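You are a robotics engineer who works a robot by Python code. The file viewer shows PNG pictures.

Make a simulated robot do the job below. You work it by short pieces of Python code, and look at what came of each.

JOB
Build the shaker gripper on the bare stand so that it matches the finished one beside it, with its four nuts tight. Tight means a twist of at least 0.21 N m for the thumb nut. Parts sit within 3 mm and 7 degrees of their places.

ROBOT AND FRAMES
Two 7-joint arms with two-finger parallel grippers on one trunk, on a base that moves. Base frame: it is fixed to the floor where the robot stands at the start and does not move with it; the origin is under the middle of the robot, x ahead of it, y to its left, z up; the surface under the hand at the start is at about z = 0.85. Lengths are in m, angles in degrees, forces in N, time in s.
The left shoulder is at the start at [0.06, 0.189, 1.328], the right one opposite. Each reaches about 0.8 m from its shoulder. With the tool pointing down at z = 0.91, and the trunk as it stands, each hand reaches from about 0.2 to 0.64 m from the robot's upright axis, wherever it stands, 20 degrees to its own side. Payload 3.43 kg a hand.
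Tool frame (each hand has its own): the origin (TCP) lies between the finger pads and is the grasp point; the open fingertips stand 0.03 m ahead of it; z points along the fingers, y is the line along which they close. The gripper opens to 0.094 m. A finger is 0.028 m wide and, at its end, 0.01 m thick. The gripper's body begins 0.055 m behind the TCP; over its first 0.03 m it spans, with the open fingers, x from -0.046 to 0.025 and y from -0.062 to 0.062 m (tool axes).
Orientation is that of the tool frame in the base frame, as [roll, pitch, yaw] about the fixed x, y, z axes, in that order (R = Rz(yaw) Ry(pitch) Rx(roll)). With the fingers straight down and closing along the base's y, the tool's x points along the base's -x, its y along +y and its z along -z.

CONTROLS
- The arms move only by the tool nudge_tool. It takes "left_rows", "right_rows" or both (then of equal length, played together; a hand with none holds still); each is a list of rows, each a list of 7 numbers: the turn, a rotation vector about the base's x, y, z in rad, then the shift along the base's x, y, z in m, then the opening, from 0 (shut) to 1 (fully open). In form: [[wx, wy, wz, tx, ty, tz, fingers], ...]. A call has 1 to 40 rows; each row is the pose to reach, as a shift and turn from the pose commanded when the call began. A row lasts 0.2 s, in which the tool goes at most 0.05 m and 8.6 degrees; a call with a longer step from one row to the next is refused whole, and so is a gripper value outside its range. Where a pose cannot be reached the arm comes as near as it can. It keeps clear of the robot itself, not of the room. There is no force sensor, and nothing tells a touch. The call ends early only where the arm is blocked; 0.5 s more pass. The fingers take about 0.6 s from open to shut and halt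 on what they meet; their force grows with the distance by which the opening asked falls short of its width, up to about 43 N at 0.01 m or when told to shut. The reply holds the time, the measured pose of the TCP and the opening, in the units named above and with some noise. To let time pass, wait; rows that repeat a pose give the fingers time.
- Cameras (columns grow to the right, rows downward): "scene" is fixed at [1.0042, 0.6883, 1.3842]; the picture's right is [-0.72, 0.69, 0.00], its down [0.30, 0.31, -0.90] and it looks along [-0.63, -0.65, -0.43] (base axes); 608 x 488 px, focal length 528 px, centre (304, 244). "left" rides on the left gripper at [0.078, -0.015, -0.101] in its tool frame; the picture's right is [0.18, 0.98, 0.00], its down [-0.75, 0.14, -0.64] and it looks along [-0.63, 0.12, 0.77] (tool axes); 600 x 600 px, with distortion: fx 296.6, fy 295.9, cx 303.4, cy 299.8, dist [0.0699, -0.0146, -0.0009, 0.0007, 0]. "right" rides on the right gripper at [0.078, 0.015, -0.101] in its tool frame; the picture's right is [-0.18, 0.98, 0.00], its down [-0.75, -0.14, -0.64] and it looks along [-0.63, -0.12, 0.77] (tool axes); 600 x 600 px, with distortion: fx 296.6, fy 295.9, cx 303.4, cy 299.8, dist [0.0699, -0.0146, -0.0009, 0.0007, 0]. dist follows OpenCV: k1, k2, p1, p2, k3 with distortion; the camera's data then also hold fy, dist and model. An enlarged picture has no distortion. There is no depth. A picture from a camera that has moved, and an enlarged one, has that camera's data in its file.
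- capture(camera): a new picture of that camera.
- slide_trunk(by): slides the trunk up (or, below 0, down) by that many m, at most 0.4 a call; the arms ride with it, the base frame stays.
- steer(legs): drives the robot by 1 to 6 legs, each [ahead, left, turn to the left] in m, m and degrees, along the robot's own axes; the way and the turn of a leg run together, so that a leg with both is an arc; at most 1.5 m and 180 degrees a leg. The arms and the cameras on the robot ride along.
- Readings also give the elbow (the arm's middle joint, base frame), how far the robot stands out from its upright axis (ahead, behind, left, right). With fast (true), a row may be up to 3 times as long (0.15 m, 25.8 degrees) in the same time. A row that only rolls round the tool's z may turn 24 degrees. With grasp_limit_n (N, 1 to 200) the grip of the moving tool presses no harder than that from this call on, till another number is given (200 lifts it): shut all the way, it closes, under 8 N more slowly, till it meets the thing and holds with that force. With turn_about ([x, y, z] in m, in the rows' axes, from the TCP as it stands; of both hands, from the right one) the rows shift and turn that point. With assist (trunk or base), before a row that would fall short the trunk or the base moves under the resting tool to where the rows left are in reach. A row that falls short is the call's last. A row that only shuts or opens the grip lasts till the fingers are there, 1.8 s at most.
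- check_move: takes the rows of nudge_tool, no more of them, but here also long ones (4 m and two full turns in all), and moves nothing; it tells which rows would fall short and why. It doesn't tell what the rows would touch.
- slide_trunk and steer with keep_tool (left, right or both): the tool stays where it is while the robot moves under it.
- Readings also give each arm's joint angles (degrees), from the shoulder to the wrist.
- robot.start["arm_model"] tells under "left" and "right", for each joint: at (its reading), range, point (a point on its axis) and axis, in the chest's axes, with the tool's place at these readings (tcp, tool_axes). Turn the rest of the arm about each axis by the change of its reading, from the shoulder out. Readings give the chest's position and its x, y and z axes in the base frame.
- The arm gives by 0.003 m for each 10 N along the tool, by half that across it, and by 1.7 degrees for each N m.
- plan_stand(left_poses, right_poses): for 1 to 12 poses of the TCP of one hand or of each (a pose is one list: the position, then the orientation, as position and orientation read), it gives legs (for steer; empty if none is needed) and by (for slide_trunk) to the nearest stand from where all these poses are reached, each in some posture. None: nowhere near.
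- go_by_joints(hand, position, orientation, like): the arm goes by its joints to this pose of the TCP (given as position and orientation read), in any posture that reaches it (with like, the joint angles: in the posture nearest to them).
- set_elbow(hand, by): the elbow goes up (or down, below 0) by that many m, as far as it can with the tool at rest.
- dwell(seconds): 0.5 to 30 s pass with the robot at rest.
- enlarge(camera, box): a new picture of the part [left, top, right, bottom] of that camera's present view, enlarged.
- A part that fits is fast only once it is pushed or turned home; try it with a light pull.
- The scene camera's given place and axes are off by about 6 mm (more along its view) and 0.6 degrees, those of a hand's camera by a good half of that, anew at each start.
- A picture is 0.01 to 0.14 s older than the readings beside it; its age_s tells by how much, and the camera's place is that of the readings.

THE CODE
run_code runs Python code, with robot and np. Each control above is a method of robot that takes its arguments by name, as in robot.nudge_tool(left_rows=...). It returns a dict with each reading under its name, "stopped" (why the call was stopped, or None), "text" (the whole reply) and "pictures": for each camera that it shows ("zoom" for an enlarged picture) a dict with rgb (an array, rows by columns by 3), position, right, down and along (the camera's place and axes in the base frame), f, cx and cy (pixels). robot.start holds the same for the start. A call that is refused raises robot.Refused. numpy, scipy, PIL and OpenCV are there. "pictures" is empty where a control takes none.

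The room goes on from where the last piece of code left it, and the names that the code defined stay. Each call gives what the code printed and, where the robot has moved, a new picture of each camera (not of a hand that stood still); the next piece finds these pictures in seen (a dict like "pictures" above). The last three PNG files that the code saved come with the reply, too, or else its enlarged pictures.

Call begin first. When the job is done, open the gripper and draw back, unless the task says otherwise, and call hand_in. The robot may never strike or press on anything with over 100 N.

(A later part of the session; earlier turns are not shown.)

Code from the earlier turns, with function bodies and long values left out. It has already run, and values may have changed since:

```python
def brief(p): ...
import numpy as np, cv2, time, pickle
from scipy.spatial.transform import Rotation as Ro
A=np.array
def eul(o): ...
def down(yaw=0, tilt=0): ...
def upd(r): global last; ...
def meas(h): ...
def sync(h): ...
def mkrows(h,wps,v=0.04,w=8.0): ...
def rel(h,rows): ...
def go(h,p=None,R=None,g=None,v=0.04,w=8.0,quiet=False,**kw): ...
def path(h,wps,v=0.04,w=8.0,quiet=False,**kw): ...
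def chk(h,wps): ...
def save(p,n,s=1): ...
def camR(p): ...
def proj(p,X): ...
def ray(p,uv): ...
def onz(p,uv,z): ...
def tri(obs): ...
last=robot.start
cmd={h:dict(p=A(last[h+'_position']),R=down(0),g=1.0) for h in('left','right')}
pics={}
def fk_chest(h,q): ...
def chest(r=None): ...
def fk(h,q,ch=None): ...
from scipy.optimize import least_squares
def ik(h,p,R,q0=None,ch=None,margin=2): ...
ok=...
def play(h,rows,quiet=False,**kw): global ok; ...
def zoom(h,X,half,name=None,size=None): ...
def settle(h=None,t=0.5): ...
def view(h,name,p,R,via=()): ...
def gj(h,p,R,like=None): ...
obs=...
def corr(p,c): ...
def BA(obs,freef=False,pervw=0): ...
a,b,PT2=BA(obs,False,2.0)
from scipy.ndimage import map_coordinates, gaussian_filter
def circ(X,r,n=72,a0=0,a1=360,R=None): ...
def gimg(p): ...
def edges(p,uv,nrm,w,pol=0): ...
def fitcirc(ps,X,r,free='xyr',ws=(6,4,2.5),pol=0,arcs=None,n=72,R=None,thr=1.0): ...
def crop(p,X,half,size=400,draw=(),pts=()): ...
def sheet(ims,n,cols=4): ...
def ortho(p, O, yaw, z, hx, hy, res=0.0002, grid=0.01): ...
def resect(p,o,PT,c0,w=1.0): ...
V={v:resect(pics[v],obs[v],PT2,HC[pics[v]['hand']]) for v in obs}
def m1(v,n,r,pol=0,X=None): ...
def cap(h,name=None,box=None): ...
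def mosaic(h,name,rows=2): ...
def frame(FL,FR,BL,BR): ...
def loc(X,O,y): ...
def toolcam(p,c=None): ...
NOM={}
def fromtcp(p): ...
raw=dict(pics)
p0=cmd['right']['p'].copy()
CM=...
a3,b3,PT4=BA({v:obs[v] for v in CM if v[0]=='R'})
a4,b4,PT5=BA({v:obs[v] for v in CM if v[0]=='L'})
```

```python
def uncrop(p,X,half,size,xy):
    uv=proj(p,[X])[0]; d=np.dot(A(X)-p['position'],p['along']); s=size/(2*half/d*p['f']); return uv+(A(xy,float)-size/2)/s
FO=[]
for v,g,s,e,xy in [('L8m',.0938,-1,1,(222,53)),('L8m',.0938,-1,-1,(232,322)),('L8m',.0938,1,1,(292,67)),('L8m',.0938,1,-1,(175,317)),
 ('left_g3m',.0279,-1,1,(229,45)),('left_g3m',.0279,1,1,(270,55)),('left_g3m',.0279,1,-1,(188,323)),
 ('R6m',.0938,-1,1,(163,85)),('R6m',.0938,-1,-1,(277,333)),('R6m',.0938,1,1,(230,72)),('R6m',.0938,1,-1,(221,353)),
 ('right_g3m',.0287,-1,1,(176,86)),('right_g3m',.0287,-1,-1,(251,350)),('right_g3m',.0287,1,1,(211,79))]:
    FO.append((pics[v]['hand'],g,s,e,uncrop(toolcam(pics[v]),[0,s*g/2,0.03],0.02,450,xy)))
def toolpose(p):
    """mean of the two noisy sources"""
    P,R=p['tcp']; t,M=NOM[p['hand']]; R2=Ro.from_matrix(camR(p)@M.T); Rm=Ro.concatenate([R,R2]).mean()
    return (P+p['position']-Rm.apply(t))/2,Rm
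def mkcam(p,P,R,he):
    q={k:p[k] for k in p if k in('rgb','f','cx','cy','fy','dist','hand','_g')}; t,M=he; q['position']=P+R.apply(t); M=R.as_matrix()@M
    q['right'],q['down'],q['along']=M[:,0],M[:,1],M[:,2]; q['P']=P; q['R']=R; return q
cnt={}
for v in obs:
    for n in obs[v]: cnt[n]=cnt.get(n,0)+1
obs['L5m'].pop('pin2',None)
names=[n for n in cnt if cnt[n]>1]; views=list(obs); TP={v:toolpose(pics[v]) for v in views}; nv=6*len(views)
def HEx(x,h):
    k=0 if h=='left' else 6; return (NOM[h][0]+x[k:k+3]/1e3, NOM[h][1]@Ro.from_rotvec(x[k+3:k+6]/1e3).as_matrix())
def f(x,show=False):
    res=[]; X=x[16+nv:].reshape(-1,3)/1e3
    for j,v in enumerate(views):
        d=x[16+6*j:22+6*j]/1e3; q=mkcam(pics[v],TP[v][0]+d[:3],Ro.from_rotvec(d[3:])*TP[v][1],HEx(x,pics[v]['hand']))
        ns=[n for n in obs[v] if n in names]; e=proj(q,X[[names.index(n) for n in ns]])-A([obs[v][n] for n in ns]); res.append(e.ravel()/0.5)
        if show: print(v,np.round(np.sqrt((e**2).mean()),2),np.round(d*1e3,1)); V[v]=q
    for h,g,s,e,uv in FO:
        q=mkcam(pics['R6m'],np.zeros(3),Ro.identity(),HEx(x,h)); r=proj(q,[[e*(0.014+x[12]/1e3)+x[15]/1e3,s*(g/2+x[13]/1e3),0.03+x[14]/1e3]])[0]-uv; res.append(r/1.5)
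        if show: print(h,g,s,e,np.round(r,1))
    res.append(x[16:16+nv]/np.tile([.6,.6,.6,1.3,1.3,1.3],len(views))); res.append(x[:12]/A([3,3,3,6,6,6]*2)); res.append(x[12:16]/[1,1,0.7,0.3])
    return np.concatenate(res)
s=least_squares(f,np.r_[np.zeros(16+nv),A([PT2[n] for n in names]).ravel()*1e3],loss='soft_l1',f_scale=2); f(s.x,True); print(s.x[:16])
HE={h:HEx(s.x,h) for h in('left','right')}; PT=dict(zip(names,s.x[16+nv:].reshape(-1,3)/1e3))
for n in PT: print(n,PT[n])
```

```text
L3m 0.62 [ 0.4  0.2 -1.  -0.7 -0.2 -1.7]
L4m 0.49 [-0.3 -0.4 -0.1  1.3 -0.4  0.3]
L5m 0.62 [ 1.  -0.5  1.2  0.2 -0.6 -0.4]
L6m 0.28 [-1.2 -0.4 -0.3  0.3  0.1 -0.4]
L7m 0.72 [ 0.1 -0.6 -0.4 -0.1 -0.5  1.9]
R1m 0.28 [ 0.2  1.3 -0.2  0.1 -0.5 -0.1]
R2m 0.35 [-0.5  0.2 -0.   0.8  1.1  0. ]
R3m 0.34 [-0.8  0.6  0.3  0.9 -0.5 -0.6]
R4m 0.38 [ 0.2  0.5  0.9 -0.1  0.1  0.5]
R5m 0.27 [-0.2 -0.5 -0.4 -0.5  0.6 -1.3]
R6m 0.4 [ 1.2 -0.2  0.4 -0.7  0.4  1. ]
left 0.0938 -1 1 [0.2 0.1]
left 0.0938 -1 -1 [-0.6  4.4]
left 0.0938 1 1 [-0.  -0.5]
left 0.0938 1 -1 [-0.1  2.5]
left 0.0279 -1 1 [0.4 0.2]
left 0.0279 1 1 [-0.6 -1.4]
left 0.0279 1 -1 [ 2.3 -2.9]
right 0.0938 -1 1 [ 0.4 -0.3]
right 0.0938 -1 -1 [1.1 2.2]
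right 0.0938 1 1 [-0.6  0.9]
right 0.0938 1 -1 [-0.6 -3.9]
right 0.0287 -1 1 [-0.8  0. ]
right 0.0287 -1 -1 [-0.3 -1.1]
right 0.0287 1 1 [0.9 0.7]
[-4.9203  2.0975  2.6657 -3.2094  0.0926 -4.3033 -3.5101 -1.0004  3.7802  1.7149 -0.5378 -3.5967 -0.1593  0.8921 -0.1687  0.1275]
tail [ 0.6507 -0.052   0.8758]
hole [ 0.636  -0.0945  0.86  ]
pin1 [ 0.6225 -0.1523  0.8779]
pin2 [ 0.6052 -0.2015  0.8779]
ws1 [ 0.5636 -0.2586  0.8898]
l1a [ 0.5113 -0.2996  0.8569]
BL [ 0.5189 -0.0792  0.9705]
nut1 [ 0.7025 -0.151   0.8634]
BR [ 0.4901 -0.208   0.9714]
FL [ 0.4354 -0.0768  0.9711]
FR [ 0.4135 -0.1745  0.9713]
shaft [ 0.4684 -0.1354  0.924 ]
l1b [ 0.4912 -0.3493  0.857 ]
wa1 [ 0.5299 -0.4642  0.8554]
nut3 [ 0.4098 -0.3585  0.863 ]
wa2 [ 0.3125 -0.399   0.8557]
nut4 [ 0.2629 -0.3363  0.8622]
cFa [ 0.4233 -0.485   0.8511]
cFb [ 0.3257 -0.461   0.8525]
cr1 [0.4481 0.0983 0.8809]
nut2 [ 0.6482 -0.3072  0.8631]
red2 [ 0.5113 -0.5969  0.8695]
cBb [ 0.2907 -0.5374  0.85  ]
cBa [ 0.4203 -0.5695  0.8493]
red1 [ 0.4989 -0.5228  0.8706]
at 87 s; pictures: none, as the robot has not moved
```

```python
lib5=r'''
INTR=dict(f=296.6,fy=295.9,cx=303.4,cy=299.8,dist=A([0.0699,-0.0146,-0.0009,0.0007,0]))
def occl(h,Xt,gap):
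    """is the tool-frame point hidden by the fingers or the body?"""
    c=HE[h][0]; D=np.atleast_2d(Xt)-c; out=np.zeros(len(D),bool); g=gap/2
    bx=[([-.046,-.075,-.2],[.0265,.075,-.054])]
    for s in(-1,1):
        for y0,y1,z0,z1 in((g+.0002,g+.012,.016,.0305),(g-.0005,g+.022,-.06,.018)):
            bx.append(([-.0148,min(s*y0,s*y1),z0],[.0148,max(s*y0,s*y1),z1]))
    for lo,hi in bx:
        t0=(A(lo)-c)/D; t1=(A(hi)-c)/D; tn=np.minimum(t0,t1).max(1); tf=np.maximum(t0,t1).min(1); out|=(tn<tf)&(tn<0.998)&(tf>0)
    return out
def shot(h,X,half=0.02,pose=None,tool=False):
    """enlarged, calibrated picture round X (world, or tool frame)"""
    P,R=pose or meas(h); X=A(X,float)
    if tool: X=P+R.apply(X)
    b=mkcam(INTR,P,R,HE[h]); uv=proj(b,[X])[0]; d=np.dot(X-b['position'],b['along']); s=min(max(half/d*296*1.15,50),290)
    u,v=np.clip(uv,s,600-s); p=cap(h,None,[round(u-s),round(v-s),round(u+s),round(v+s)])
    P,R=pose or toolpose(p); q=mkcam(p,P,R,HE[h]); q['gap']=last[h+'_finger_gap']; return q
def repose(q,P,R):
    r=mkcam(q,P,R,HE[q['hand']]); r['gap']=q['gap']; return r
def intool(q):
    # frame with z up: x forward (away from the camera), y left, origin at TCP
    return repose(q,np.zeros(3),down(0))
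def arc(c,r,a0=0,a1=360,step=0.5e-3):
    n=max(4,int(abs(a1-a0)*np.pi/180*r/step)); t=np.radians(np.linspace(a0,a1,n,endpoint=False)); 
    return np.c_[A(c)+r*np.stack([np.cos(t),np.sin(t),0*t],1),np.stack([-np.sin(t),np.cos(t),0*t],1)]
def seg(a,b,step=0.5e-3):
    a,b=A(a,float),A(b,float); L=np.linalg.norm(b-a); t=np.linspace(0,1,max(3,int(L/step)))[:,None]; return np.c_[a+(b-a)*t,np.tile((b-a)/L,(len(t),1))]
def xf(M,x):
    R=Ro.from_euler('xyz',[x[4],x[5],x[3]],degrees=True); return np.c_[R.apply(M[:,:3])+x[:3],R.apply(M[:,3:])]
def vis(p,W):
    uv=proj(p,W[:,:3]); H,Wd=p['rgb'].shape[:2]; ok=(uv[:,0]>4)&(uv[:,0]<Wd-5)&(uv[:,1]>4)&(uv[:,1]<H-5)
    if 'gap' in p: ok&=~occl(p['hand'],p['R'].inv().apply(W[:,:3]-p['P']),p['gap'])
    return ok
def pn(p,W):
    uv=proj(p,W[:,:3]); t=proj(p,W[:,:3]+W[:,3:]*1e-4)-uv; n=np.stack([t[:,1],-t[:,0]],1); return uv,n/np.linalg.norm(n,axis=1)[:,None]
def search(p,W,S):
    g=gimg(p)
    if '_gx' not in p: p['_gy'],p['_gx']=np.gradient(g,axis=(0,1))
    gx,gy=[np.pad(a,((S,S),(S,S),(0,0))) for a in(p['_gx'],p['_gy'])]
    W=W[vis(p,W)]; W=W[::max(1,len(W)//250)]; uv,n=pn(p,W); sc=np.zeros((2*S+1,2*S+1))
    for (u,v),(a,b) in zip(np.round(uv).astype(int),n):
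        X,Y=gx[v:v+2*S+1,u:u+2*S+1],gy[v:v+2*S+1,u:u+2*S+1]
        m=np.linalg.norm(X*a+Y*b,axis=-1); o=np.linalg.norm(Y*a-X*b,axis=-1); sc+=np.tanh(np.maximum(m-o,0)/6)
    sc=gaussian_filter(sc,0.7); k=np.unravel_index(np.argmax(sc),sc.shape); return A([k[1]-S,k[0]-S],float),sc.max()/max(len(W),1)
def fit(ps,model,x0,free='xy',S=0.003,ws=(4,2.5,2),thr=1.0):
    """model: array or function(camera position in model frame); x0=[x,y,z,yaw,(roll,pitch)]"""
    if isinstance(ps,dict): ps=[ps]
    x=np.zeros(6); x[:len(x0)]=x0; idx=['xyzarp'.index(c) for c in free]; sc=A([1e3,1e3,1e3,1,1,1])[idx]
    def M(p): return model(Ro.from_euler('z',-x[3],degrees=True).apply(p['position']-x[:3])) if callable(model) else model
    if S:
        p=ps[0]; W=xf(M(p),x); c=W[vis(p,W),:3].mean(0); d=np.dot(c-p['position'],p['along']); sh,_=search(p,W,int(S/d*p['f']))
        x[:3]+=onz(p,proj(p,[c])[0]+sh,c[2])-c
    for w in ws:
        T=[]
        for p in ps:
            m=M(p); m=m[vis(p,xf(m,x))]
            if len(m)<3: continue
            uv,n=pn(p,xf(m,x)); e,mg=edges(p,uv,n,w); T.append((p,m,e,n,np.clip(mg/3,0,1)*(mg>thr)))
        def f(y):
            z=x.copy(); z[idx]=y/sc; return np.concatenate([((proj(p,xf(m,z)[:,:3])-e)*n).sum(1)*wt for p,m,e,n,wt in T])
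        s=least_squares(f,x[idx]*sc,loss='cauchy',f_scale=0.7); x[idx]=s.x/sc
    wt=np.concatenate([t[4] for t in T]); inl=float(((np.abs(s.fun)<1.0)&(wt>0)).mean())
    fit.W=[xf(t[1],x)[:,:3] for t in T]
    return x.copy(),round(inl,2)
def cyl(cam,r,z0,z1,far=True,near=False,c=(0,0)):
    """outline of an upright cylinder seen from cam: far top rim, two sides, near bottom rim"""
    d=cam[:2]-c; a=np.degrees(np.arctan2(d[1],d[0])); D=np.linalg.norm(d)
    if D<r*1.5: return arc([*c,z1],r)
    b=np.degrees(np.arccos(r/D)); L=[]
    if far: L.append(arc([*c,z1],r,a+b,a+360-b))
    if near: L.append(arc([*c,z0],r,a-b,a+b))
    for s in(-1,1):
        t=np.radians(a+s*b); q=A(c)+r*A([np.cos(t),np.sin(t)]); L.append(seg([*q,z0],[*q,z1]))
    return np.concatenate(L)
def mstud(cam): return np.concatenate([arc([0,0,0],0.00302,step=3e-4),cyl(cam,0.004,-0.004,-0.001)])
def show(p,X,half=0.018,size=400,k=0,dec=3): return crop(p,X,half,size,[fit.W[k][::dec]])
'''
open('lib5.py','w').write(lib5); exec(lib5)
ZT=0.8495
mwash=np.concatenate([arc([0,0,0],0.0115),arc([0,0,0],0.0053)])
ims=[]
for v in('L5m','L6m','R1m','R2m'):
    for n in('FL','FR'):
        x,q=fit(V[v],mstud,[*PT[n],0]); print(v,n,(x[:3]-PT[n])*1e3,q); ims.append(show(V[v],x[:3],0.008,300))
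sheet(ims,'a.png')
X=PT['wa2']
go('right',[X[0],X[1],1.0],down(-13),g=0.5); go('right',[X[0],X[1],ZT+0.03+0.025]); settle('right'); print(last['right_joint angles'])
p=shot('right',X); x,q=fit(p,mwash,[*X,0]); print(x,q); save(show(p,x[:3]),'b.png')
```

```text
L5m FL [0.0378 0.3704 0.    ] 0.85
L5m FR [0.1338 0.121  0.    ] 0.95
L6m FL [0.2817 0.3197 0.    ] 0.77
L6m FR [ 0.1206 -0.0499  0.    ] 0.98
R1m FL [0.1651 0.1309 0.    ] 0.79
R1m FR [ 0.0607 -0.0845  0.    ] 0.89
R2m FL [-0.1611  0.7835  0.    ] 0.85
R2m FR [-0.0951  0.1263  0.    ] 0.84
right t 88.9 p [ 0.3121 -0.3986  0.9981] err mm [-0.4  0.4 -1.9] rot [0.  0.1 0.2] gap 0.0466
right t 89.9 p [ 0.3123 -0.397   0.9055] err mm [-0.2  2.   1. ] rot [0.  0.2 0.3] gap 0.0466
 settled [ 0.3125 -0.3968  0.9054] err [-0.   2.2  0.9] rot [0.  0.2 0.3] gap 0.0466
[55.8, 38.2, 44.1, 106.7, 0.7, -9.0, -43.6]
[ 0.313  -0.3991  0.8557  0.      0.      0.    ] 0.53
at 90 s; pictures: scene, right, a.png, b.png
```

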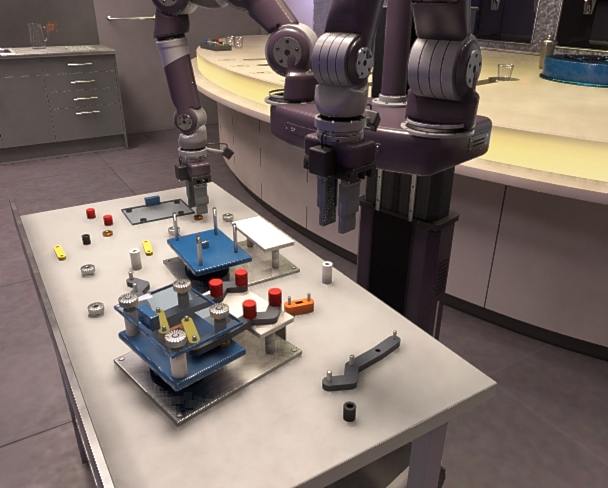

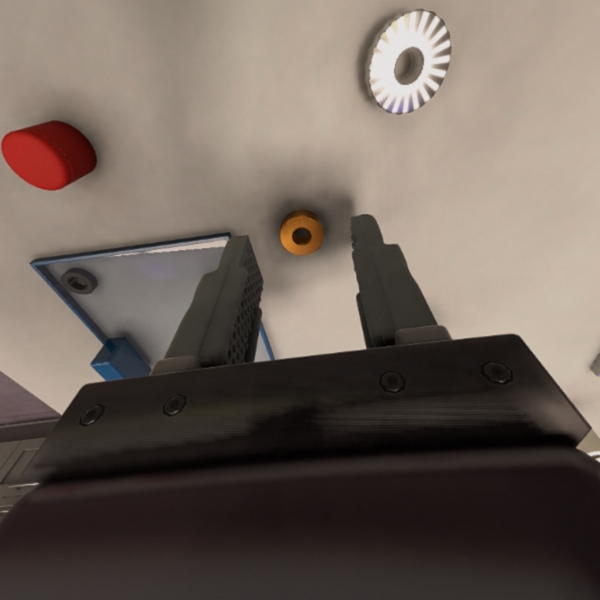

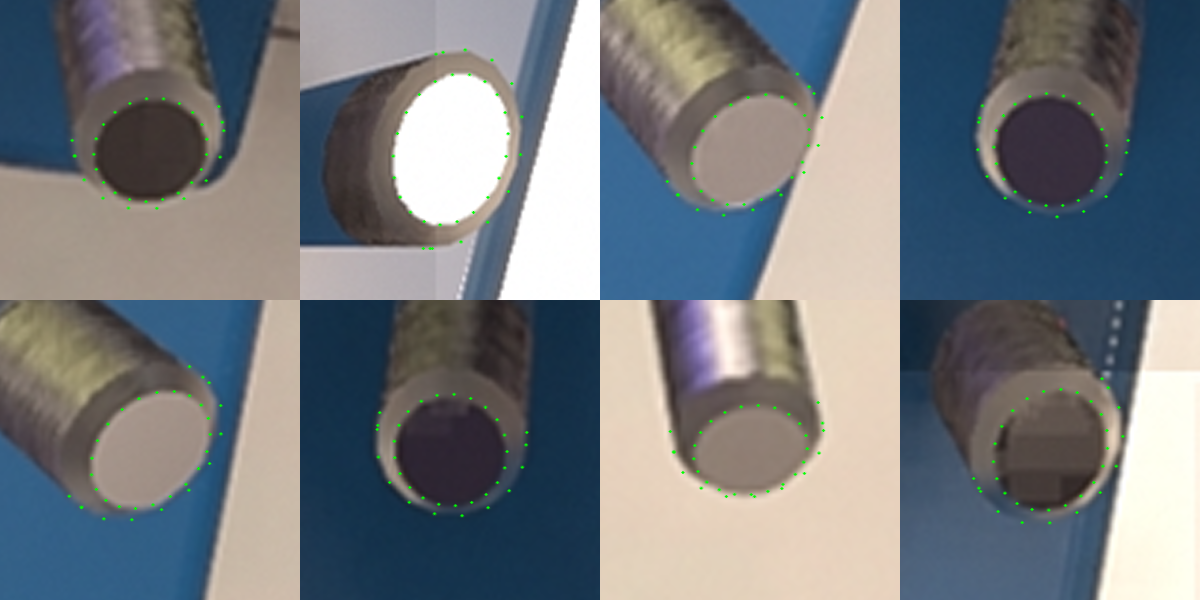

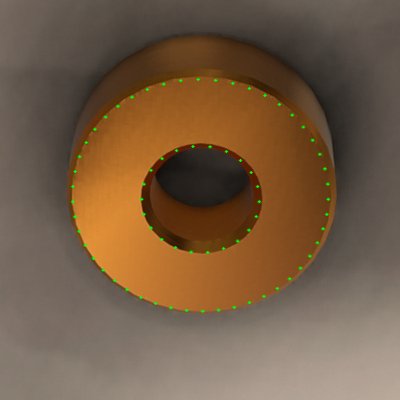

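```python
def mstud(cam): return np.concatenate([arc([0,0,0],0.00295,step=3e-4),cyl(cam,0.0039,-0.004,-0.0013)])
for v,n in(('R4m','wa1'),('R4m','wa2'),('R6m','wa2'),('R5m','wa1'),('L4m','wa1')):
    print(v,n,[np.round(fitcirc(V[v],PT[n],r)[1]*1e3,2) for r in(0.0115,0.0053)])
print([np.round(fitcirc(p,x[:3],r)[1]*1e3,2) for r in(0.0115,0.0053)])
def wt():
    p=shot('right',X); q=intool(p); x0=Ro.from_euler('z',13,degrees=True).apply(X-p['P'])
    x,k=fit(q,mwash,[*x0,0],'xyz',ws=(4,3,2,2)); return x[:3]*1e3,k,x0*1e3
p0=cmd['right']['p'].copy(); Ry=Ro.from_euler('z',-13,degrees=True)
for d in([0,0,0],[1,0,0],[2,0,0],[2,1,0],[2,0,0],[1,0,0],[0,0,0],[0,0,-5],[0,0,-10],[0,-2,-10],[0,-2,-15]):
    go('right',p0+Ry.apply(d)/1e3,quiet=True); settle(); a_,k,x0=wt(); print(d,'vision+d',np.round(a_+d,2),k,'reading+d',np.round(x0+d,1))
```

```text
R4m wa1 [np.float64(11.52), np.float64(5.3)]
R4m wa2 [np.float64(11.68), np.float64(5.35)]
R6m wa2 [np.float64(11.52), np.float64(5.3)]
R5m wa1 [np.float64(11.6), np.float64(5.2)]
L4m wa1 [np.float64(11.57), np.float64(5.29)]
[np.float64(11.65), np.float64(5.43)]
[0, 0, 0] vision+d [  0.27  -1.29 -47.22] 0.95 reading+d [  0.8  -1.6 -49.4]
[1, 0, 0] vision+d [  0.25  -0.83 -47.39] 0.98 reading+d [  0.1  -0.2 -48.9]
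[2, 0, 0] vision+d [  0.24  -0.37 -47.52] 0.94 reading+d [  0.7  -1.4 -48.2]
[2, 1, 0] vision+d [ -0.48  -0.25 -47.53] 0.86 reading+d [ -1.   -0.6 -48.9]
[2, 0, 0] vision+d [ -0.12  -0.51 -46.72] 0.92 reading+d [ -0.   -1.  -48.3]
[1, 0, 0] vision+d [  0.06  -0.2  -46.8 ] 0.95 reading+d [ -0.4  -0.  -48.3]
[0, 0, 0] vision+d [ -0.91  -0.19 -46.81] 0.97 reading+d [ -1.3  -0.  -48.3]
[0, 0, -5] vision+d [  0.39  -0.03 -46.88] 0.98 reading+d [ -0.3   0.4 -47.8]
[0, 0, -10] vision+d [  0.13  -0.03 -47.39] 0.97 reading+d [ -0.4  -0.3 -48.3]
[0, -2, -10] vision+d [  0.14   0.16 -47.53] 0.95 reading+d [  0.1  -0.2 -49.1]
[0, -2, -15] vision+d [  0.1    0.05 -47.6 ] 0.92 reading+d [ -1.5   0.2 -48.9]
at 101 s; pictures: scene, right, 284_zoom.png, 287_zoom.png, 290_zoom.png
```

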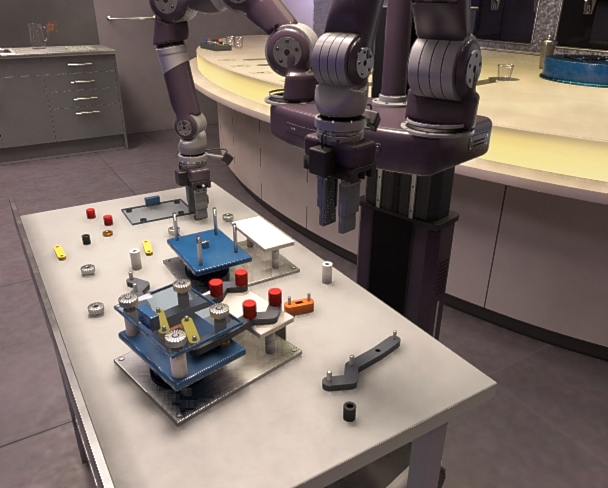

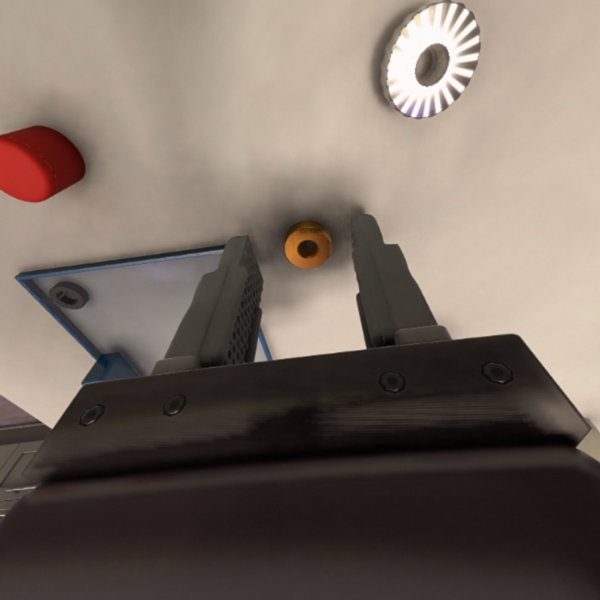

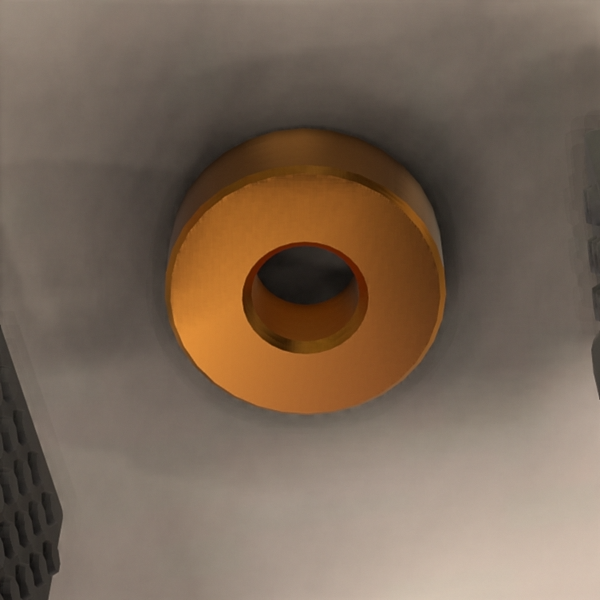

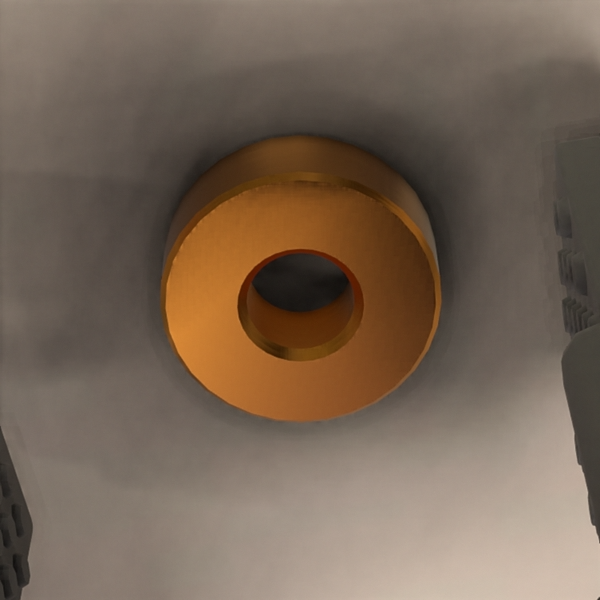

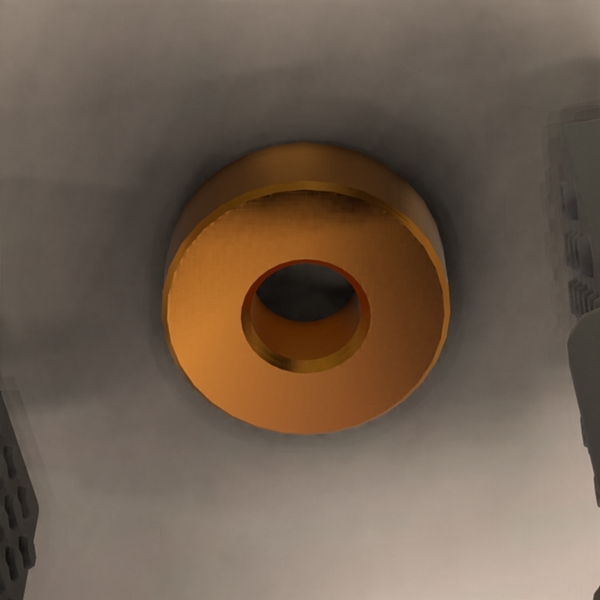

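```python
go('right',g=0.42,quiet=True)
prev=None
for dz in(-20,-22,-23,-24,-25,-26,-27):
    go('right',p0+Ry.apply([0,0,dz])/1e3,quiet=True); settle(); a_,k,x0=wt(); print(dz,'cmd z',round(cmd['right']['p'][2],4),'vision',np.round(a_,2),k,'reading',np.round(x0,1),last['right_position'])
    if prev is not None and dz<=-25 and a_[2]-prev<0.35: break
    prev=a_[2]
p=shot('right',X); q=intool(p); x,k=fit(q,mwash,[*a_/1e3,0],'xyz')
save(crop(q,x[:3],0.022,700,[arc(x[:3]-[0,0,0.0055],0.012)[::3,:3],arc(x[:3]-[0,0,0.0005],0.012)[::3,:3],arc(x[:3]-[0,0,0.0052],0.0045)[::3,:3]]),'a.png')
go('right',cmd['right']['p']+[0,0,0.002])
```

```text
-20 cmd z 0.8845 vision [ -0.29   0.11 -27.48] 0.89 reading [ -1.6   0.7 -28.1] [0.3138, -0.4, 0.8846]
-22 cmd z 0.8825 vision [ -0.01   0.86 -25.55] 0.88 reading [ -0.7   1.4 -27.3] [0.312, -0.4001, 0.8832]
-23 cmd z 0.8815 vision [ -0.7   -0.04 -24.52] 0.88 reading [ -0.6   0.5 -26. ] [0.3133, -0.3991, 0.882]
-24 cmd z 0.8805 vision [ -0.83  -0.11 -23.64] 0.85 reading [ -1.4  -0.6 -24.6] [0.314, -0.3985, 0.881]
-25 cmd z 0.8795 vision [ -0.95  -0.2  -22.73] 0.83 reading [ -0.6   0.2 -23.8] [0.312, -0.3991, 0.8801]
-26 cmd z 0.8785 vision [ -0.79  -0.34 -22.6 ] 0.86 reading [ -0.6   0.1 -23.9] [0.3118, -0.3989, 0.8799]
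right t 107.9 p [ 0.3126 -0.3991  0.8801] err mm [ 0.1 -0.1 -0.4] rot [0.  0.2 0.2] gap 0.0396
at 108 s; pictures: scene, right, a.png
```

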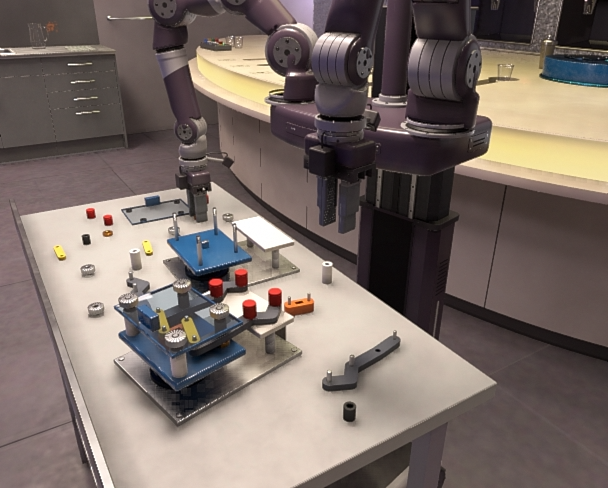

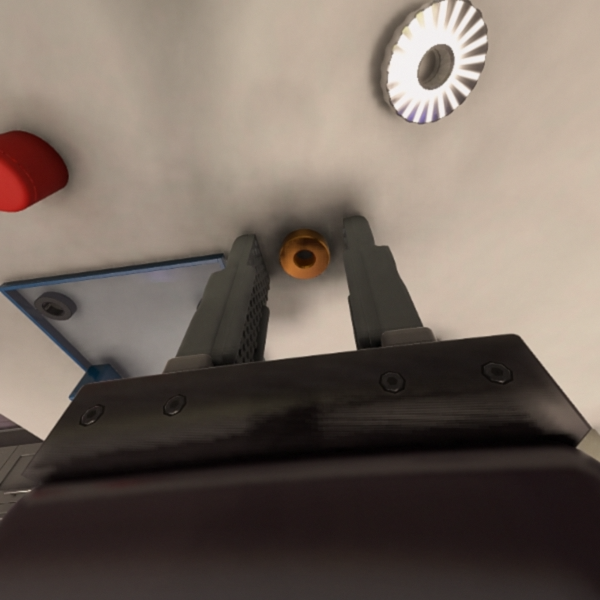

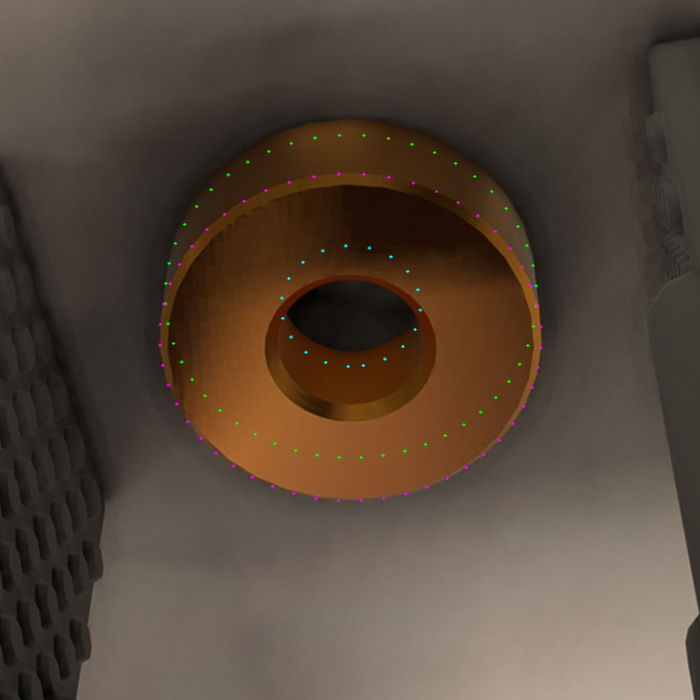

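```python
ZG=0.8795
go('right',cmd['right']['p']+Ry.apply([-0.0006,-0.0002,0]),quiet=True)
r=go('right',g=0,grasp_limit_n=25); settle('right')
def inhand(h,model,x0,free='xyz',half=0.02,S=0.003):
    p=shot(h,[-x0[0],x0[1],-x0[2]],half,tool=True); q=intool(p); x,k=fit(q,model,x0,free,S=S,ws=(4,3,2,2)); print(' in hand',np.round(x[:3]*1e3,2),np.round(x[3:],2),k); return x,q
x,q=inhand('right',mwash,[0,0,-0.0235,0]); ims=[show(q,x[:3])]
go('right',cmd['right']['p']+[0,0,0.02],v=0.01); go('right',[X[0],X[1],1.03]); settle('right')
x,q=inhand('right',mwash,x); ims.append(show(q,x[:3])); sheet(ims,'a.png'); H=x
```

```text
right t 109.2 p [ 0.3121 -0.3989  0.8796] err mm [ 0.2  0.2 -0.9] rot [-0.2  0.2  0.2] gap 0.0226
 settled [ 0.3121 -0.3989  0.8797] err [ 0.2  0.2 -0.8] rot [-0.2  0.2  0.2] gap 0.0226
 in hand [  0.68  -0.03 -23.13] [0. 0. 0.] 0.82
right t 110.6 p [ 0.3117 -0.399   0.9022] err mm [-0.2  0.1  1.7] rot [-0.2  0.2  0.2] gap 0.0226
right t 112.0 p [ 0.3124 -0.398   1.0297] err mm [-0.1  1.  -0.3] rot [-0.1  0.3  0.2] gap 0.0226
 settled [ 0.3122 -0.3978  1.0297] err [-0.3  1.2 -0.3] rot [-0.2  0.2  0.2] gap 0.0226
 in hand [  0.48  -0.01 -22.72] [0. 0. 0.] 0.77
at 113 s; pictures: scene, right, a.png
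```

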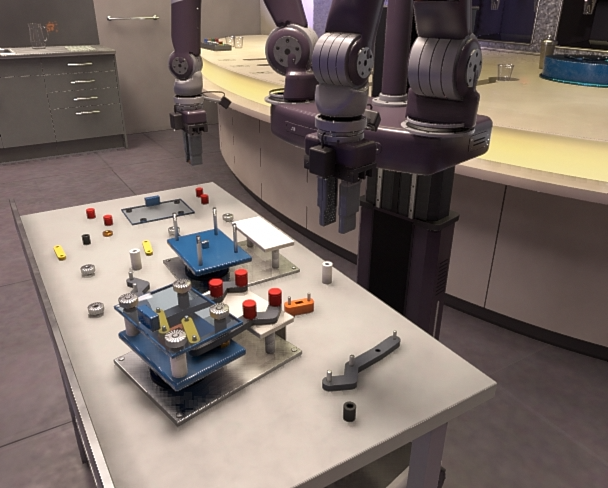

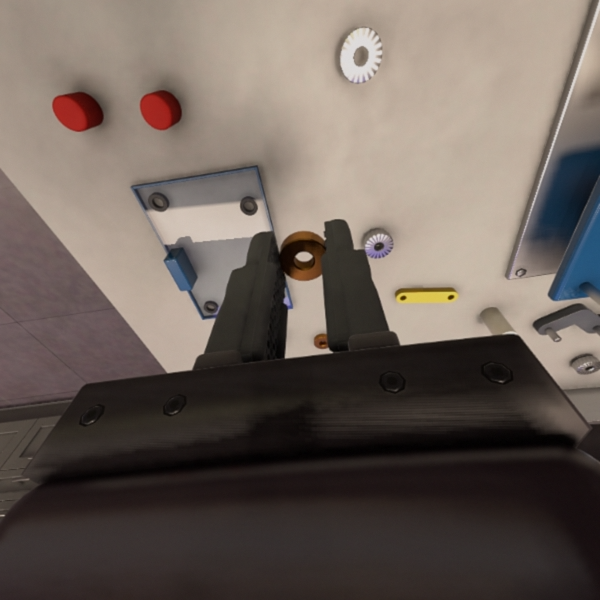

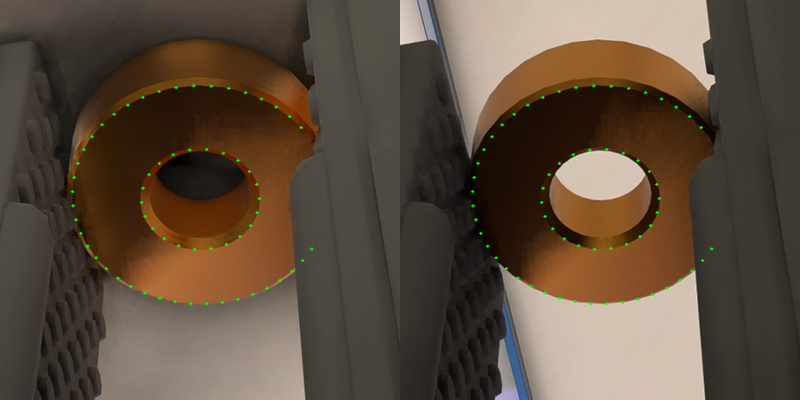

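```python
Os,ys=frame(PT['FL'],PT['FR'],PT['BL'],PT['BR']); ZS=0.971; RS=Ro.from_euler('z',ys,degrees=True)
loc0={'FL':(0,50),'FR':(0,-50),'BL':(82,66),'BR':(82,-66)}
Os=np.mean([PT[n]-RS.apply([*loc0[n],0])/1e3 for n in loc0],0); Os[2]=0; print(Os,ys)
def SW(x,y,z): return Os+RS.apply([x/1e3,y/1e3,0])+[0,0,z]
def WS(X): 
    a=RS.inv().apply(A(X)-Os)*1e3; return np.round(a,2)
LM={n:(SW(*loc0[n],ZS),mstud) for n in loc0}
lib6=r'''
def locate(h,names=None,png=None,minq=0.45,S=0.003):
    P,R=meas(h); O=[]; ims=[]; pose=None; gap=last[h+'_finger_gap']
    for n in names or LM:
        X,m=LM[n]; b=mkcam(INTR,P,R,HE[h]); uv=proj(b,[X])[0]
        if np.dot(X-b['position'],b['along'])<0.02 or min(uv)<14 or max(uv)>586: continue
        if occl(h,R.inv().apply(circ(X,0.004,8)-P),gap).mean()>0.3: continue
        p=shot(h,X,0.009,pose); pose=(p['P'],p['R'])
        try: x,k=fit(p,m,[*X,ys],S=S)
        except Exception as e: print(n,'fit failed',e); continue
        ims.append(show(p,x[:3],0.009,240,dec=2)); cv2.putText(ims[-1],'%s %.2f'%(n,k),(4,16),0,0.5,(255,255,255),1)
        if k>=minq: O.append((n,p,X,proj(p,[x[:3]])[0]))
    if png and ims: sheet(ims,png,6)
    locate.ims=ims
    if pose is None: pose=(P,R)
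    P,R=pose
    def f(d):
        r=[d/A([.8,.8,.8,1.2,1.2,1.2])]
        for n,p,X,uv in O: r.append((proj(repose(p,P+d[:3]/1e3,Ro.from_rotvec(d[3:]/1e3)*R),[X])[0]-uv)/p['f']/0.0006)
        return np.concatenate(r)
    s=least_squares(f,np.zeros(6),loss='soft_l1',f_scale=2); d=s.x; C=np.sqrt(np.diag(np.linalg.inv(s.jac.T@s.jac)))
    P,R=P+d[:3]/1e3,Ro.from_rotvec(d[3:]/1e3)*R
    print(' locate',[o[0] for o in O],'corr',np.round(d,1),'res',np.round(np.abs(s.fun[6:]).max() if O else 0,1),'sd',np.round(C[:3],2),'true-cmd',np.round((P-cmd[h]['p'])*1e3,1),np.round(np.degrees((R*cmd[h]['R'].inv()).as_rotvec()),2))
    return P,R
D0=down(0)
def h2w(pose,x):
    """point of the upright hand frame -> world"""
    return pose[0]+(pose[1]*D0.inv()).apply(x)
def w2h(pose,X): return (pose[1]*D0.inv()).inv().apply(A(X)-pose[0])
def yawof(R): return float((R*D0.inv()).as_euler('ZYX',degrees=True)[0])
def goyaw(h,p,yaw,g=None,v=0.04,quiet=True):
    y0=yawof(cmd[h]['R']); p0=cmd[h]['p']; p=p0 if p is None else A(p,float); n=max(1,int(np.ceil(abs(yaw-y0)/60)))
    wps=[(p0+(p-p0)*i/n,down(y0+(yaw-y0)*i/n),g) for i in range(1,n+1)]
    t=chk(h,wps)
    if 'every row' not in t: raise RuntimeError(t)
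    r=path(h,wps,v=v,quiet=quiet)
    if not ok: raise RuntimeError('move fell short')
    return r
'''
open('lib6.py','w').write(lib6); exec(lib6)
T=LM['FR'][0]
goyaw('right',[T[0],T[1],1.035],ys-130); go('right',[T[0],T[1],ZS+0.031+0.006]); settle(); print(last['right_joint angles'])
pose=locate('right',['FL','BL','BR'],'a.png')
print('washer bottom in stand frame',WS(h2w(pose,H[:3]-[0,0,0.008])))
p=shot('right',H[:3]*[-1,1,-1],0.022,pose,tool=True); save(crop(p,h2w(pose,H[:3]),0.022,600,[xf(mstud(A([0,0,1.])),[*T,0,0,0])[::2,:3]]),'b.png')
```

```text
[ 0.4245 -0.1257  0.    ] -12.62430155958252
right t 118.0 p [ 0.4132 -0.1736  1.0076] err mm [-0.3  0.9 -0.4] rot [0.1 0.3 0.2] gap 0.0226
[-3.3, 17.3, 38.4, 121.8, 2.2, 2.8, 143.6]
 locate ['FL', 'BR'] corr [ 0.2  0.4 -1.  -0.2  0.  -1.2] res 0.3 sd [0.06 0.09 0.12] true-cmd [ 0.4  0.9 -2. ] [0.08 0.36 0.16]
washer bottom in stand frame [ -0.34 -49.39 975.29]
at 119 s; pictures: scene, right, a.png, b.png
```

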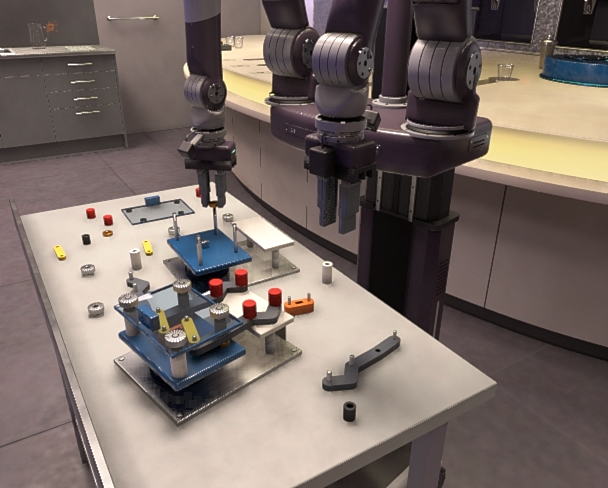

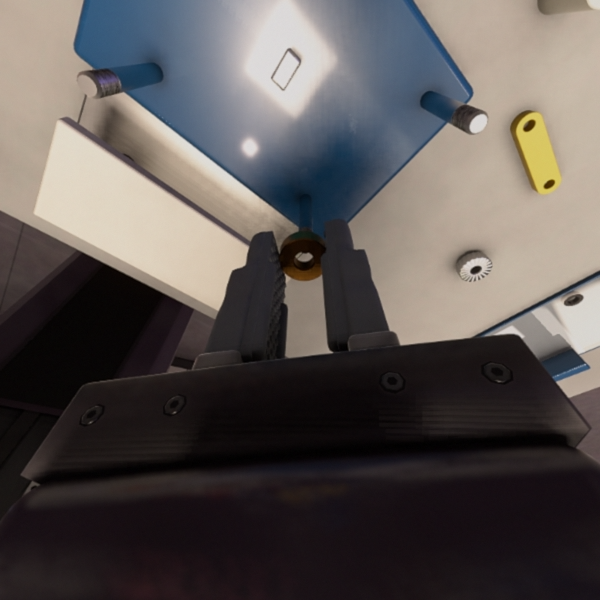

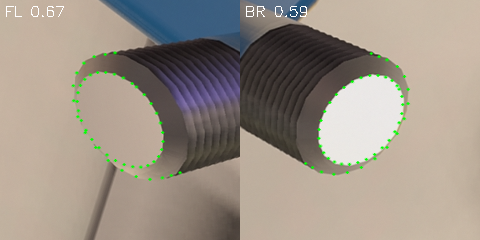

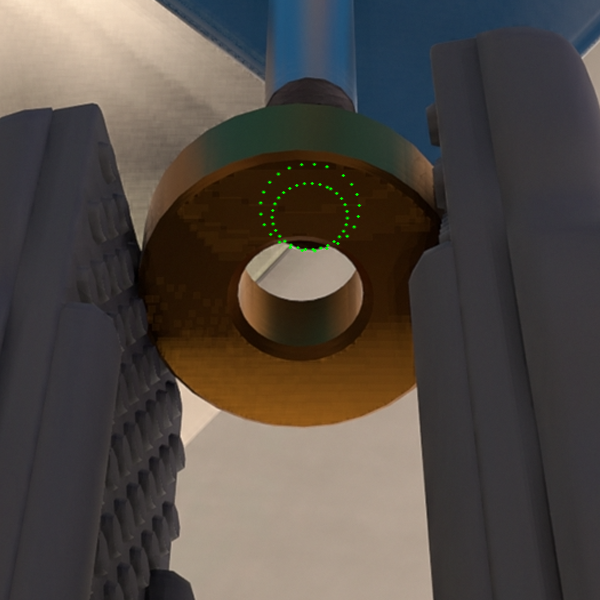

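```python
def setcmd(h,pose): cmd[h]['p']=pose[0].copy(); cmd[h]['R']=pose[1]
def aim(h,pose,xh,T,yaw=None,v=0.01,quiet=True):
    """move so that hand point xh comes to world point T, tool upright"""
    yaw=yawof(pose[1]) if yaw is None else yaw
    setcmd(h,pose); R=down(yaw); return go(h,A(T)-(R*D0.inv()).apply(xh),R,v=v,quiet=quiet)
hb=H[:3]-[0,0,0.008]
aim('right',pose,hb,T+[0,0,0.002],ys-130); settle(); pose=locate('right',['FL','BR']); print(WS(h2w(pose,hb)))
ims=[]
for n in('FL','BR'):
    Xb=LM[n][0]*[1,1,0]+[0,0,0.911]; p=shot('right',Xb,0.012,pose)
    ims.append(crop(p,Xb,0.012,400,[arc(Xb+[0,0,d],0.004)[::2,:3] for d in(-0.003,0,0.003)]))
aim('right',pose,hb,T+[0,0,-0.006],ys-130,v=0.002); settle(); pose=locate('right',['FL','BR']); print(WS(h2w(pose,hb)))
x,q=inhand('right',mwash,H); ims.append(show(q,x[:3])); sheet(ims,'a.png')
```

```text
locate ['FL', 'BR'] corr [-1.1  0.3 -0.9 -0.1  0.1 -1.1] res 0.3 sd [0.06 0.09 0.12] true-cmd [-0.6 -0.1 -0. ] [ 0.09 -0.3  -0.35]
[ -0.43 -50.18 972.96]
 locate ['FL'] corr [-0.1 -0.   0.   0.   0.   0. ] res 0.0 sd [0.28 0.36 0.68] true-cmd [ 0.7 -1.6  1.7] [-0.23  0.03  0.24]
[  1.05 -51.55 966.72]
 in hand [  0.68  -0.05 -23.08] [0. 0. 0.] 0.73
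at 122 s; pictures: scene, right, a.png
```

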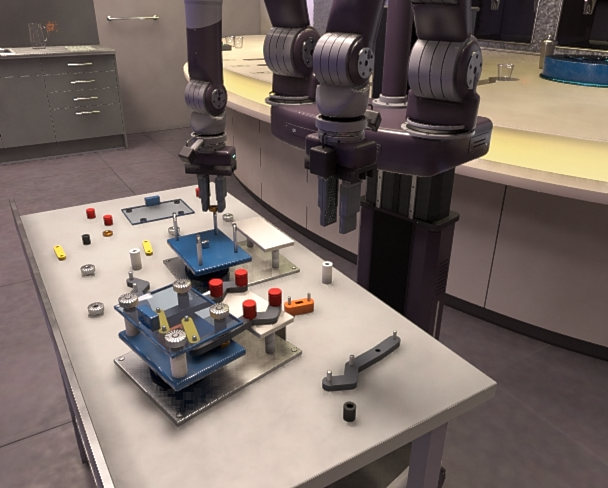

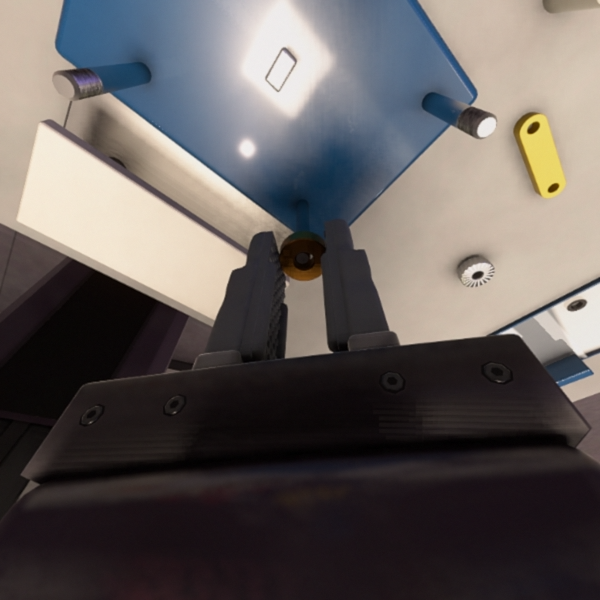

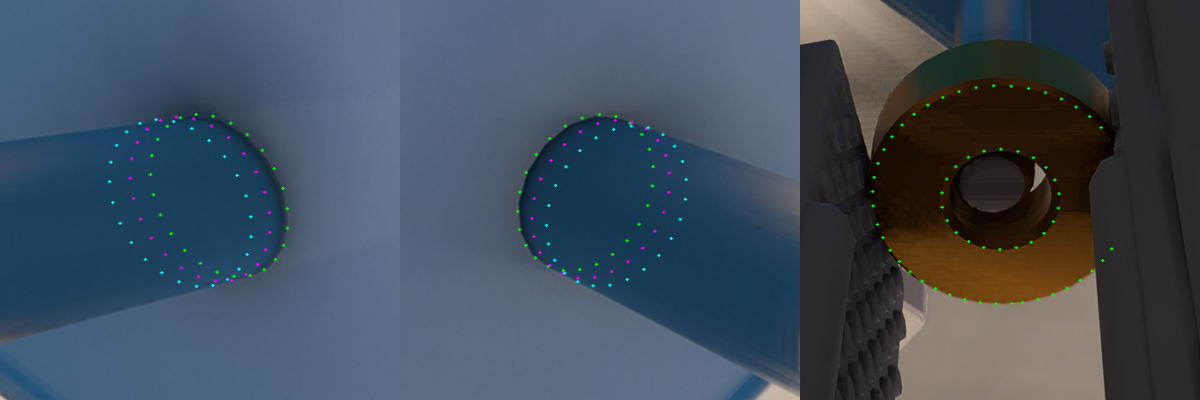

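```python
ZP=0.908
pose=locate('right',['FL','BR'],minq=0.2); print(WS(h2w(pose,hb)),last['right_joint angles']); ims=locate.ims
p=shot('right',H[:3]*[-1,1,-1],0.012,pose,tool=True); ims.append(crop(p,h2w(pose,H[:3]),0.007,240,[xf(mstud(A([0,0,1.])),[*T,0,0,0])[::2,:3]])); save(np.hstack(ims),'a.png',1.6)
```

```text
locate ['FL', 'BR'] corr [-0.8  0.8 -1.5 -0.1  0.1 -0.9] res 0.3 sd [0.06 0.08 0.11] true-cmd [ 0.  -0.8  0.2] [-0.24  0.04  0.18]
[  0.18 -50.89 965.18] [-3.2, 14.6, 46.2, 116.3, -4.4, 2.9, 150.0]
at 122 s; pictures: a.png
```

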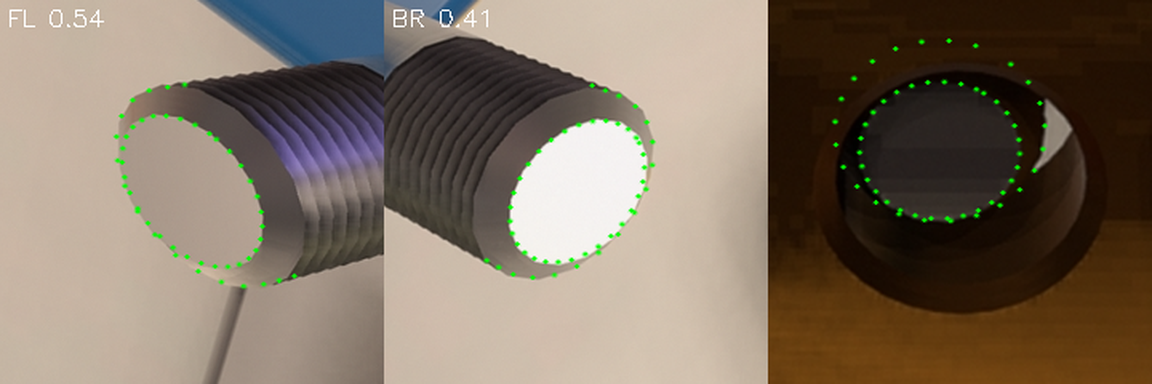

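```python
lib5=lib5.replace("inl=float(((np.abs(s.fun)<1.0)","inl=float(((np.abs(s.fun)<1.6)").replace("def mstud(cam): return np.concatenate([arc([0,0,0],0.00302,step=3e-4),cyl(cam,0.004,-0.004,-0.001)])","def mstud(cam): return np.concatenate([arc([0,0,0],0.00295,step=3e-4),cyl(cam,0.0039,-0.004,-0.0013)])"); exec(lib5)
LM={n:(SW(*loc0[n],ZS),mstud) for n in loc0}
aim('right',pose,hb,T+[0,0,-0.02],ys-130,v=0.005,quiet=False)
for z in(0.935,0.915,ZP+0.002,ZP+0.0003):
    go('right',cmd['right']['p']*[1,1,0]+[0,0,z-hb[2]],v=0.005)
    if not ok or meas('right')[0][2]-cmd['right']['p'][2]>0.0035: break
settle('right')
x,q=inhand('right',mwash,H); save(show(q,x[:3],0.03,500),'a.png')
```

```text
right t 122.7 p [ 0.4142 -0.1753  0.9832] err mm [ 0.3 -1.1  1.5] rot [-0.  -0.1  0.2] gap 0.0226
right t 124.0 p [ 0.4136 -0.1733  0.9674] err mm [-0.3  0.9  1.7] rot [ 0.  -0.2  0.2] gap 0.0226
right t 125.1 p [ 0.4146 -0.1742  0.947 ] err mm [ 0.7 -0.   1.3] rot [-0.  -0.1  0.2] gap 0.0226
right t 125.6 p [ 0.4158 -0.1741  0.9428] err mm [1.9 0.1 2.1] rot [-0.  -0.1  0.2] gap 0.0226
right t 126.1 p [ 0.4141 -0.1749  0.941 ] err mm [ 0.2 -0.7  2. ] rot [-0.  -0.1  0.2] gap 0.0226
 settled [ 0.4143 -0.1749  0.9412] err [ 0.4 -0.7  2.2] rot [-0.  -0.1  0.2] gap 0.0226
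 in hand [  1.22  -0.17 -23.68] [0. 0. 0.] 0.73
at 127 s; pictures: scene, right, a.png
```

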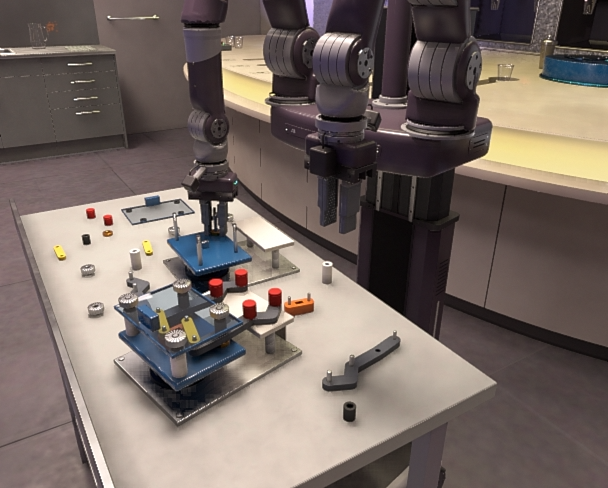

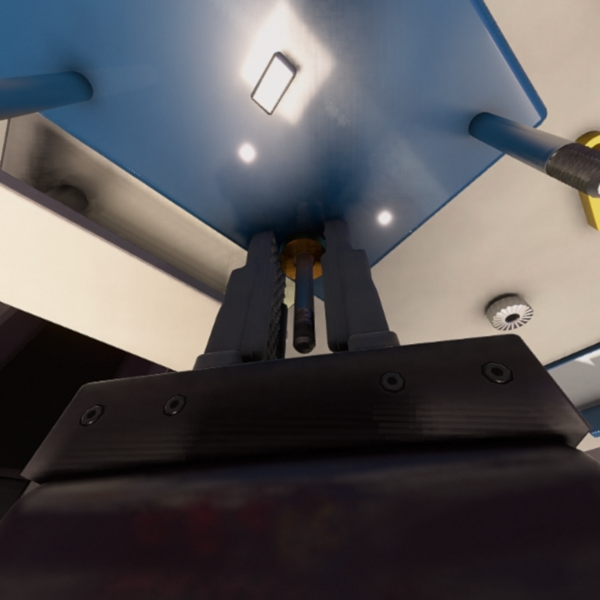

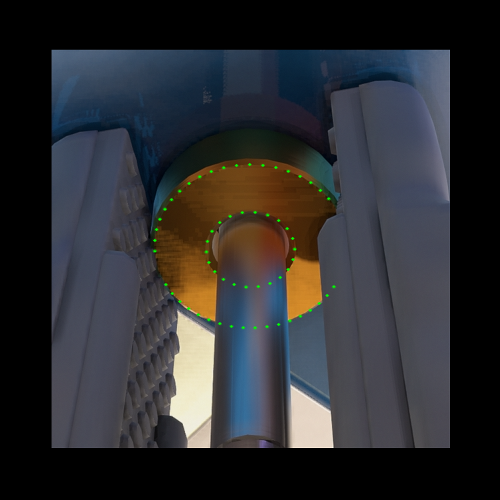

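```python
go('right',g=0.36); go('right',cmd['right']['p']*[1,1,0]+[0,0,1.03],v=0.02)
Xw=SW(0,-50,ZP+0.008); p=shot('right',Xw,0.03); ims=[crop(p,Xw,0.025,400)]
r=upd(robot.slide_trunk(by=-0.07,keep_tool='right')); settle(); sync('left'); print(last['right_joint angles'],last['left_position'],last['right_position'])
sync('right')
lib7=r'''
def center(h,model,X,yaw,free='xy',half=0.022,myaw=0,S=0.004):
    """fit a part lying at about X; returns its world pose in this picture's frame, the hand pose, and a crop"""
    p=shot(h,X,half); x,k=fit(p,model,[*X,myaw],free,S=S,ws=(4,3,2,2)); pose=(p['P'],p['R'])
    print(' part',x[:4],k,'in hand frame',np.round(w2h(pose,x[:3])*1e3,1)); return x,pose,show(p,x[:3],half)
'''
exec(lib7)
X=PT['wa1']*[1,1,0]+[0,0,0.857]
goyaw('right',[X[0],X[1],1.03],-40,g=0.42); go('right',[X[0],X[1],ZG+0.018]); settle()
x,pose,im=center('right',mwash,X,-40,'xyz'); ims.append(im); sheet(ims,'a.png')
```

```text
right t 127.3 p [ 0.4146 -0.1738  0.9414] err mm [0.7 0.4 2.4] rot [-0.  -0.1  0.2] gap 0.0337
right t 128.8 p [ 0.4143 -0.1748  1.0326] err mm [ 0.4 -0.6  2.6] rot [-0.  -0.1  0.2] gap 0.0337
[-3.1, 1.8, 29.9, 128.4, 0.0, 19.7, 145.6] [0.469, 0.2228, 1.0288] [0.4143, -0.1749, 1.0327]
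right t 136.3 p [ 0.5303 -0.4627  0.8945] err mm [ 0.4  1.5 -3. ] rot [ 0.1  0.2 -0.3] gap 0.0396
 part [ 0.5291 -0.4637  0.8561  0.    ] 1.0 in hand frame [ -1.1  -0.5 -38. ]
at 137 s; pictures: scene, right, left, a.png
```

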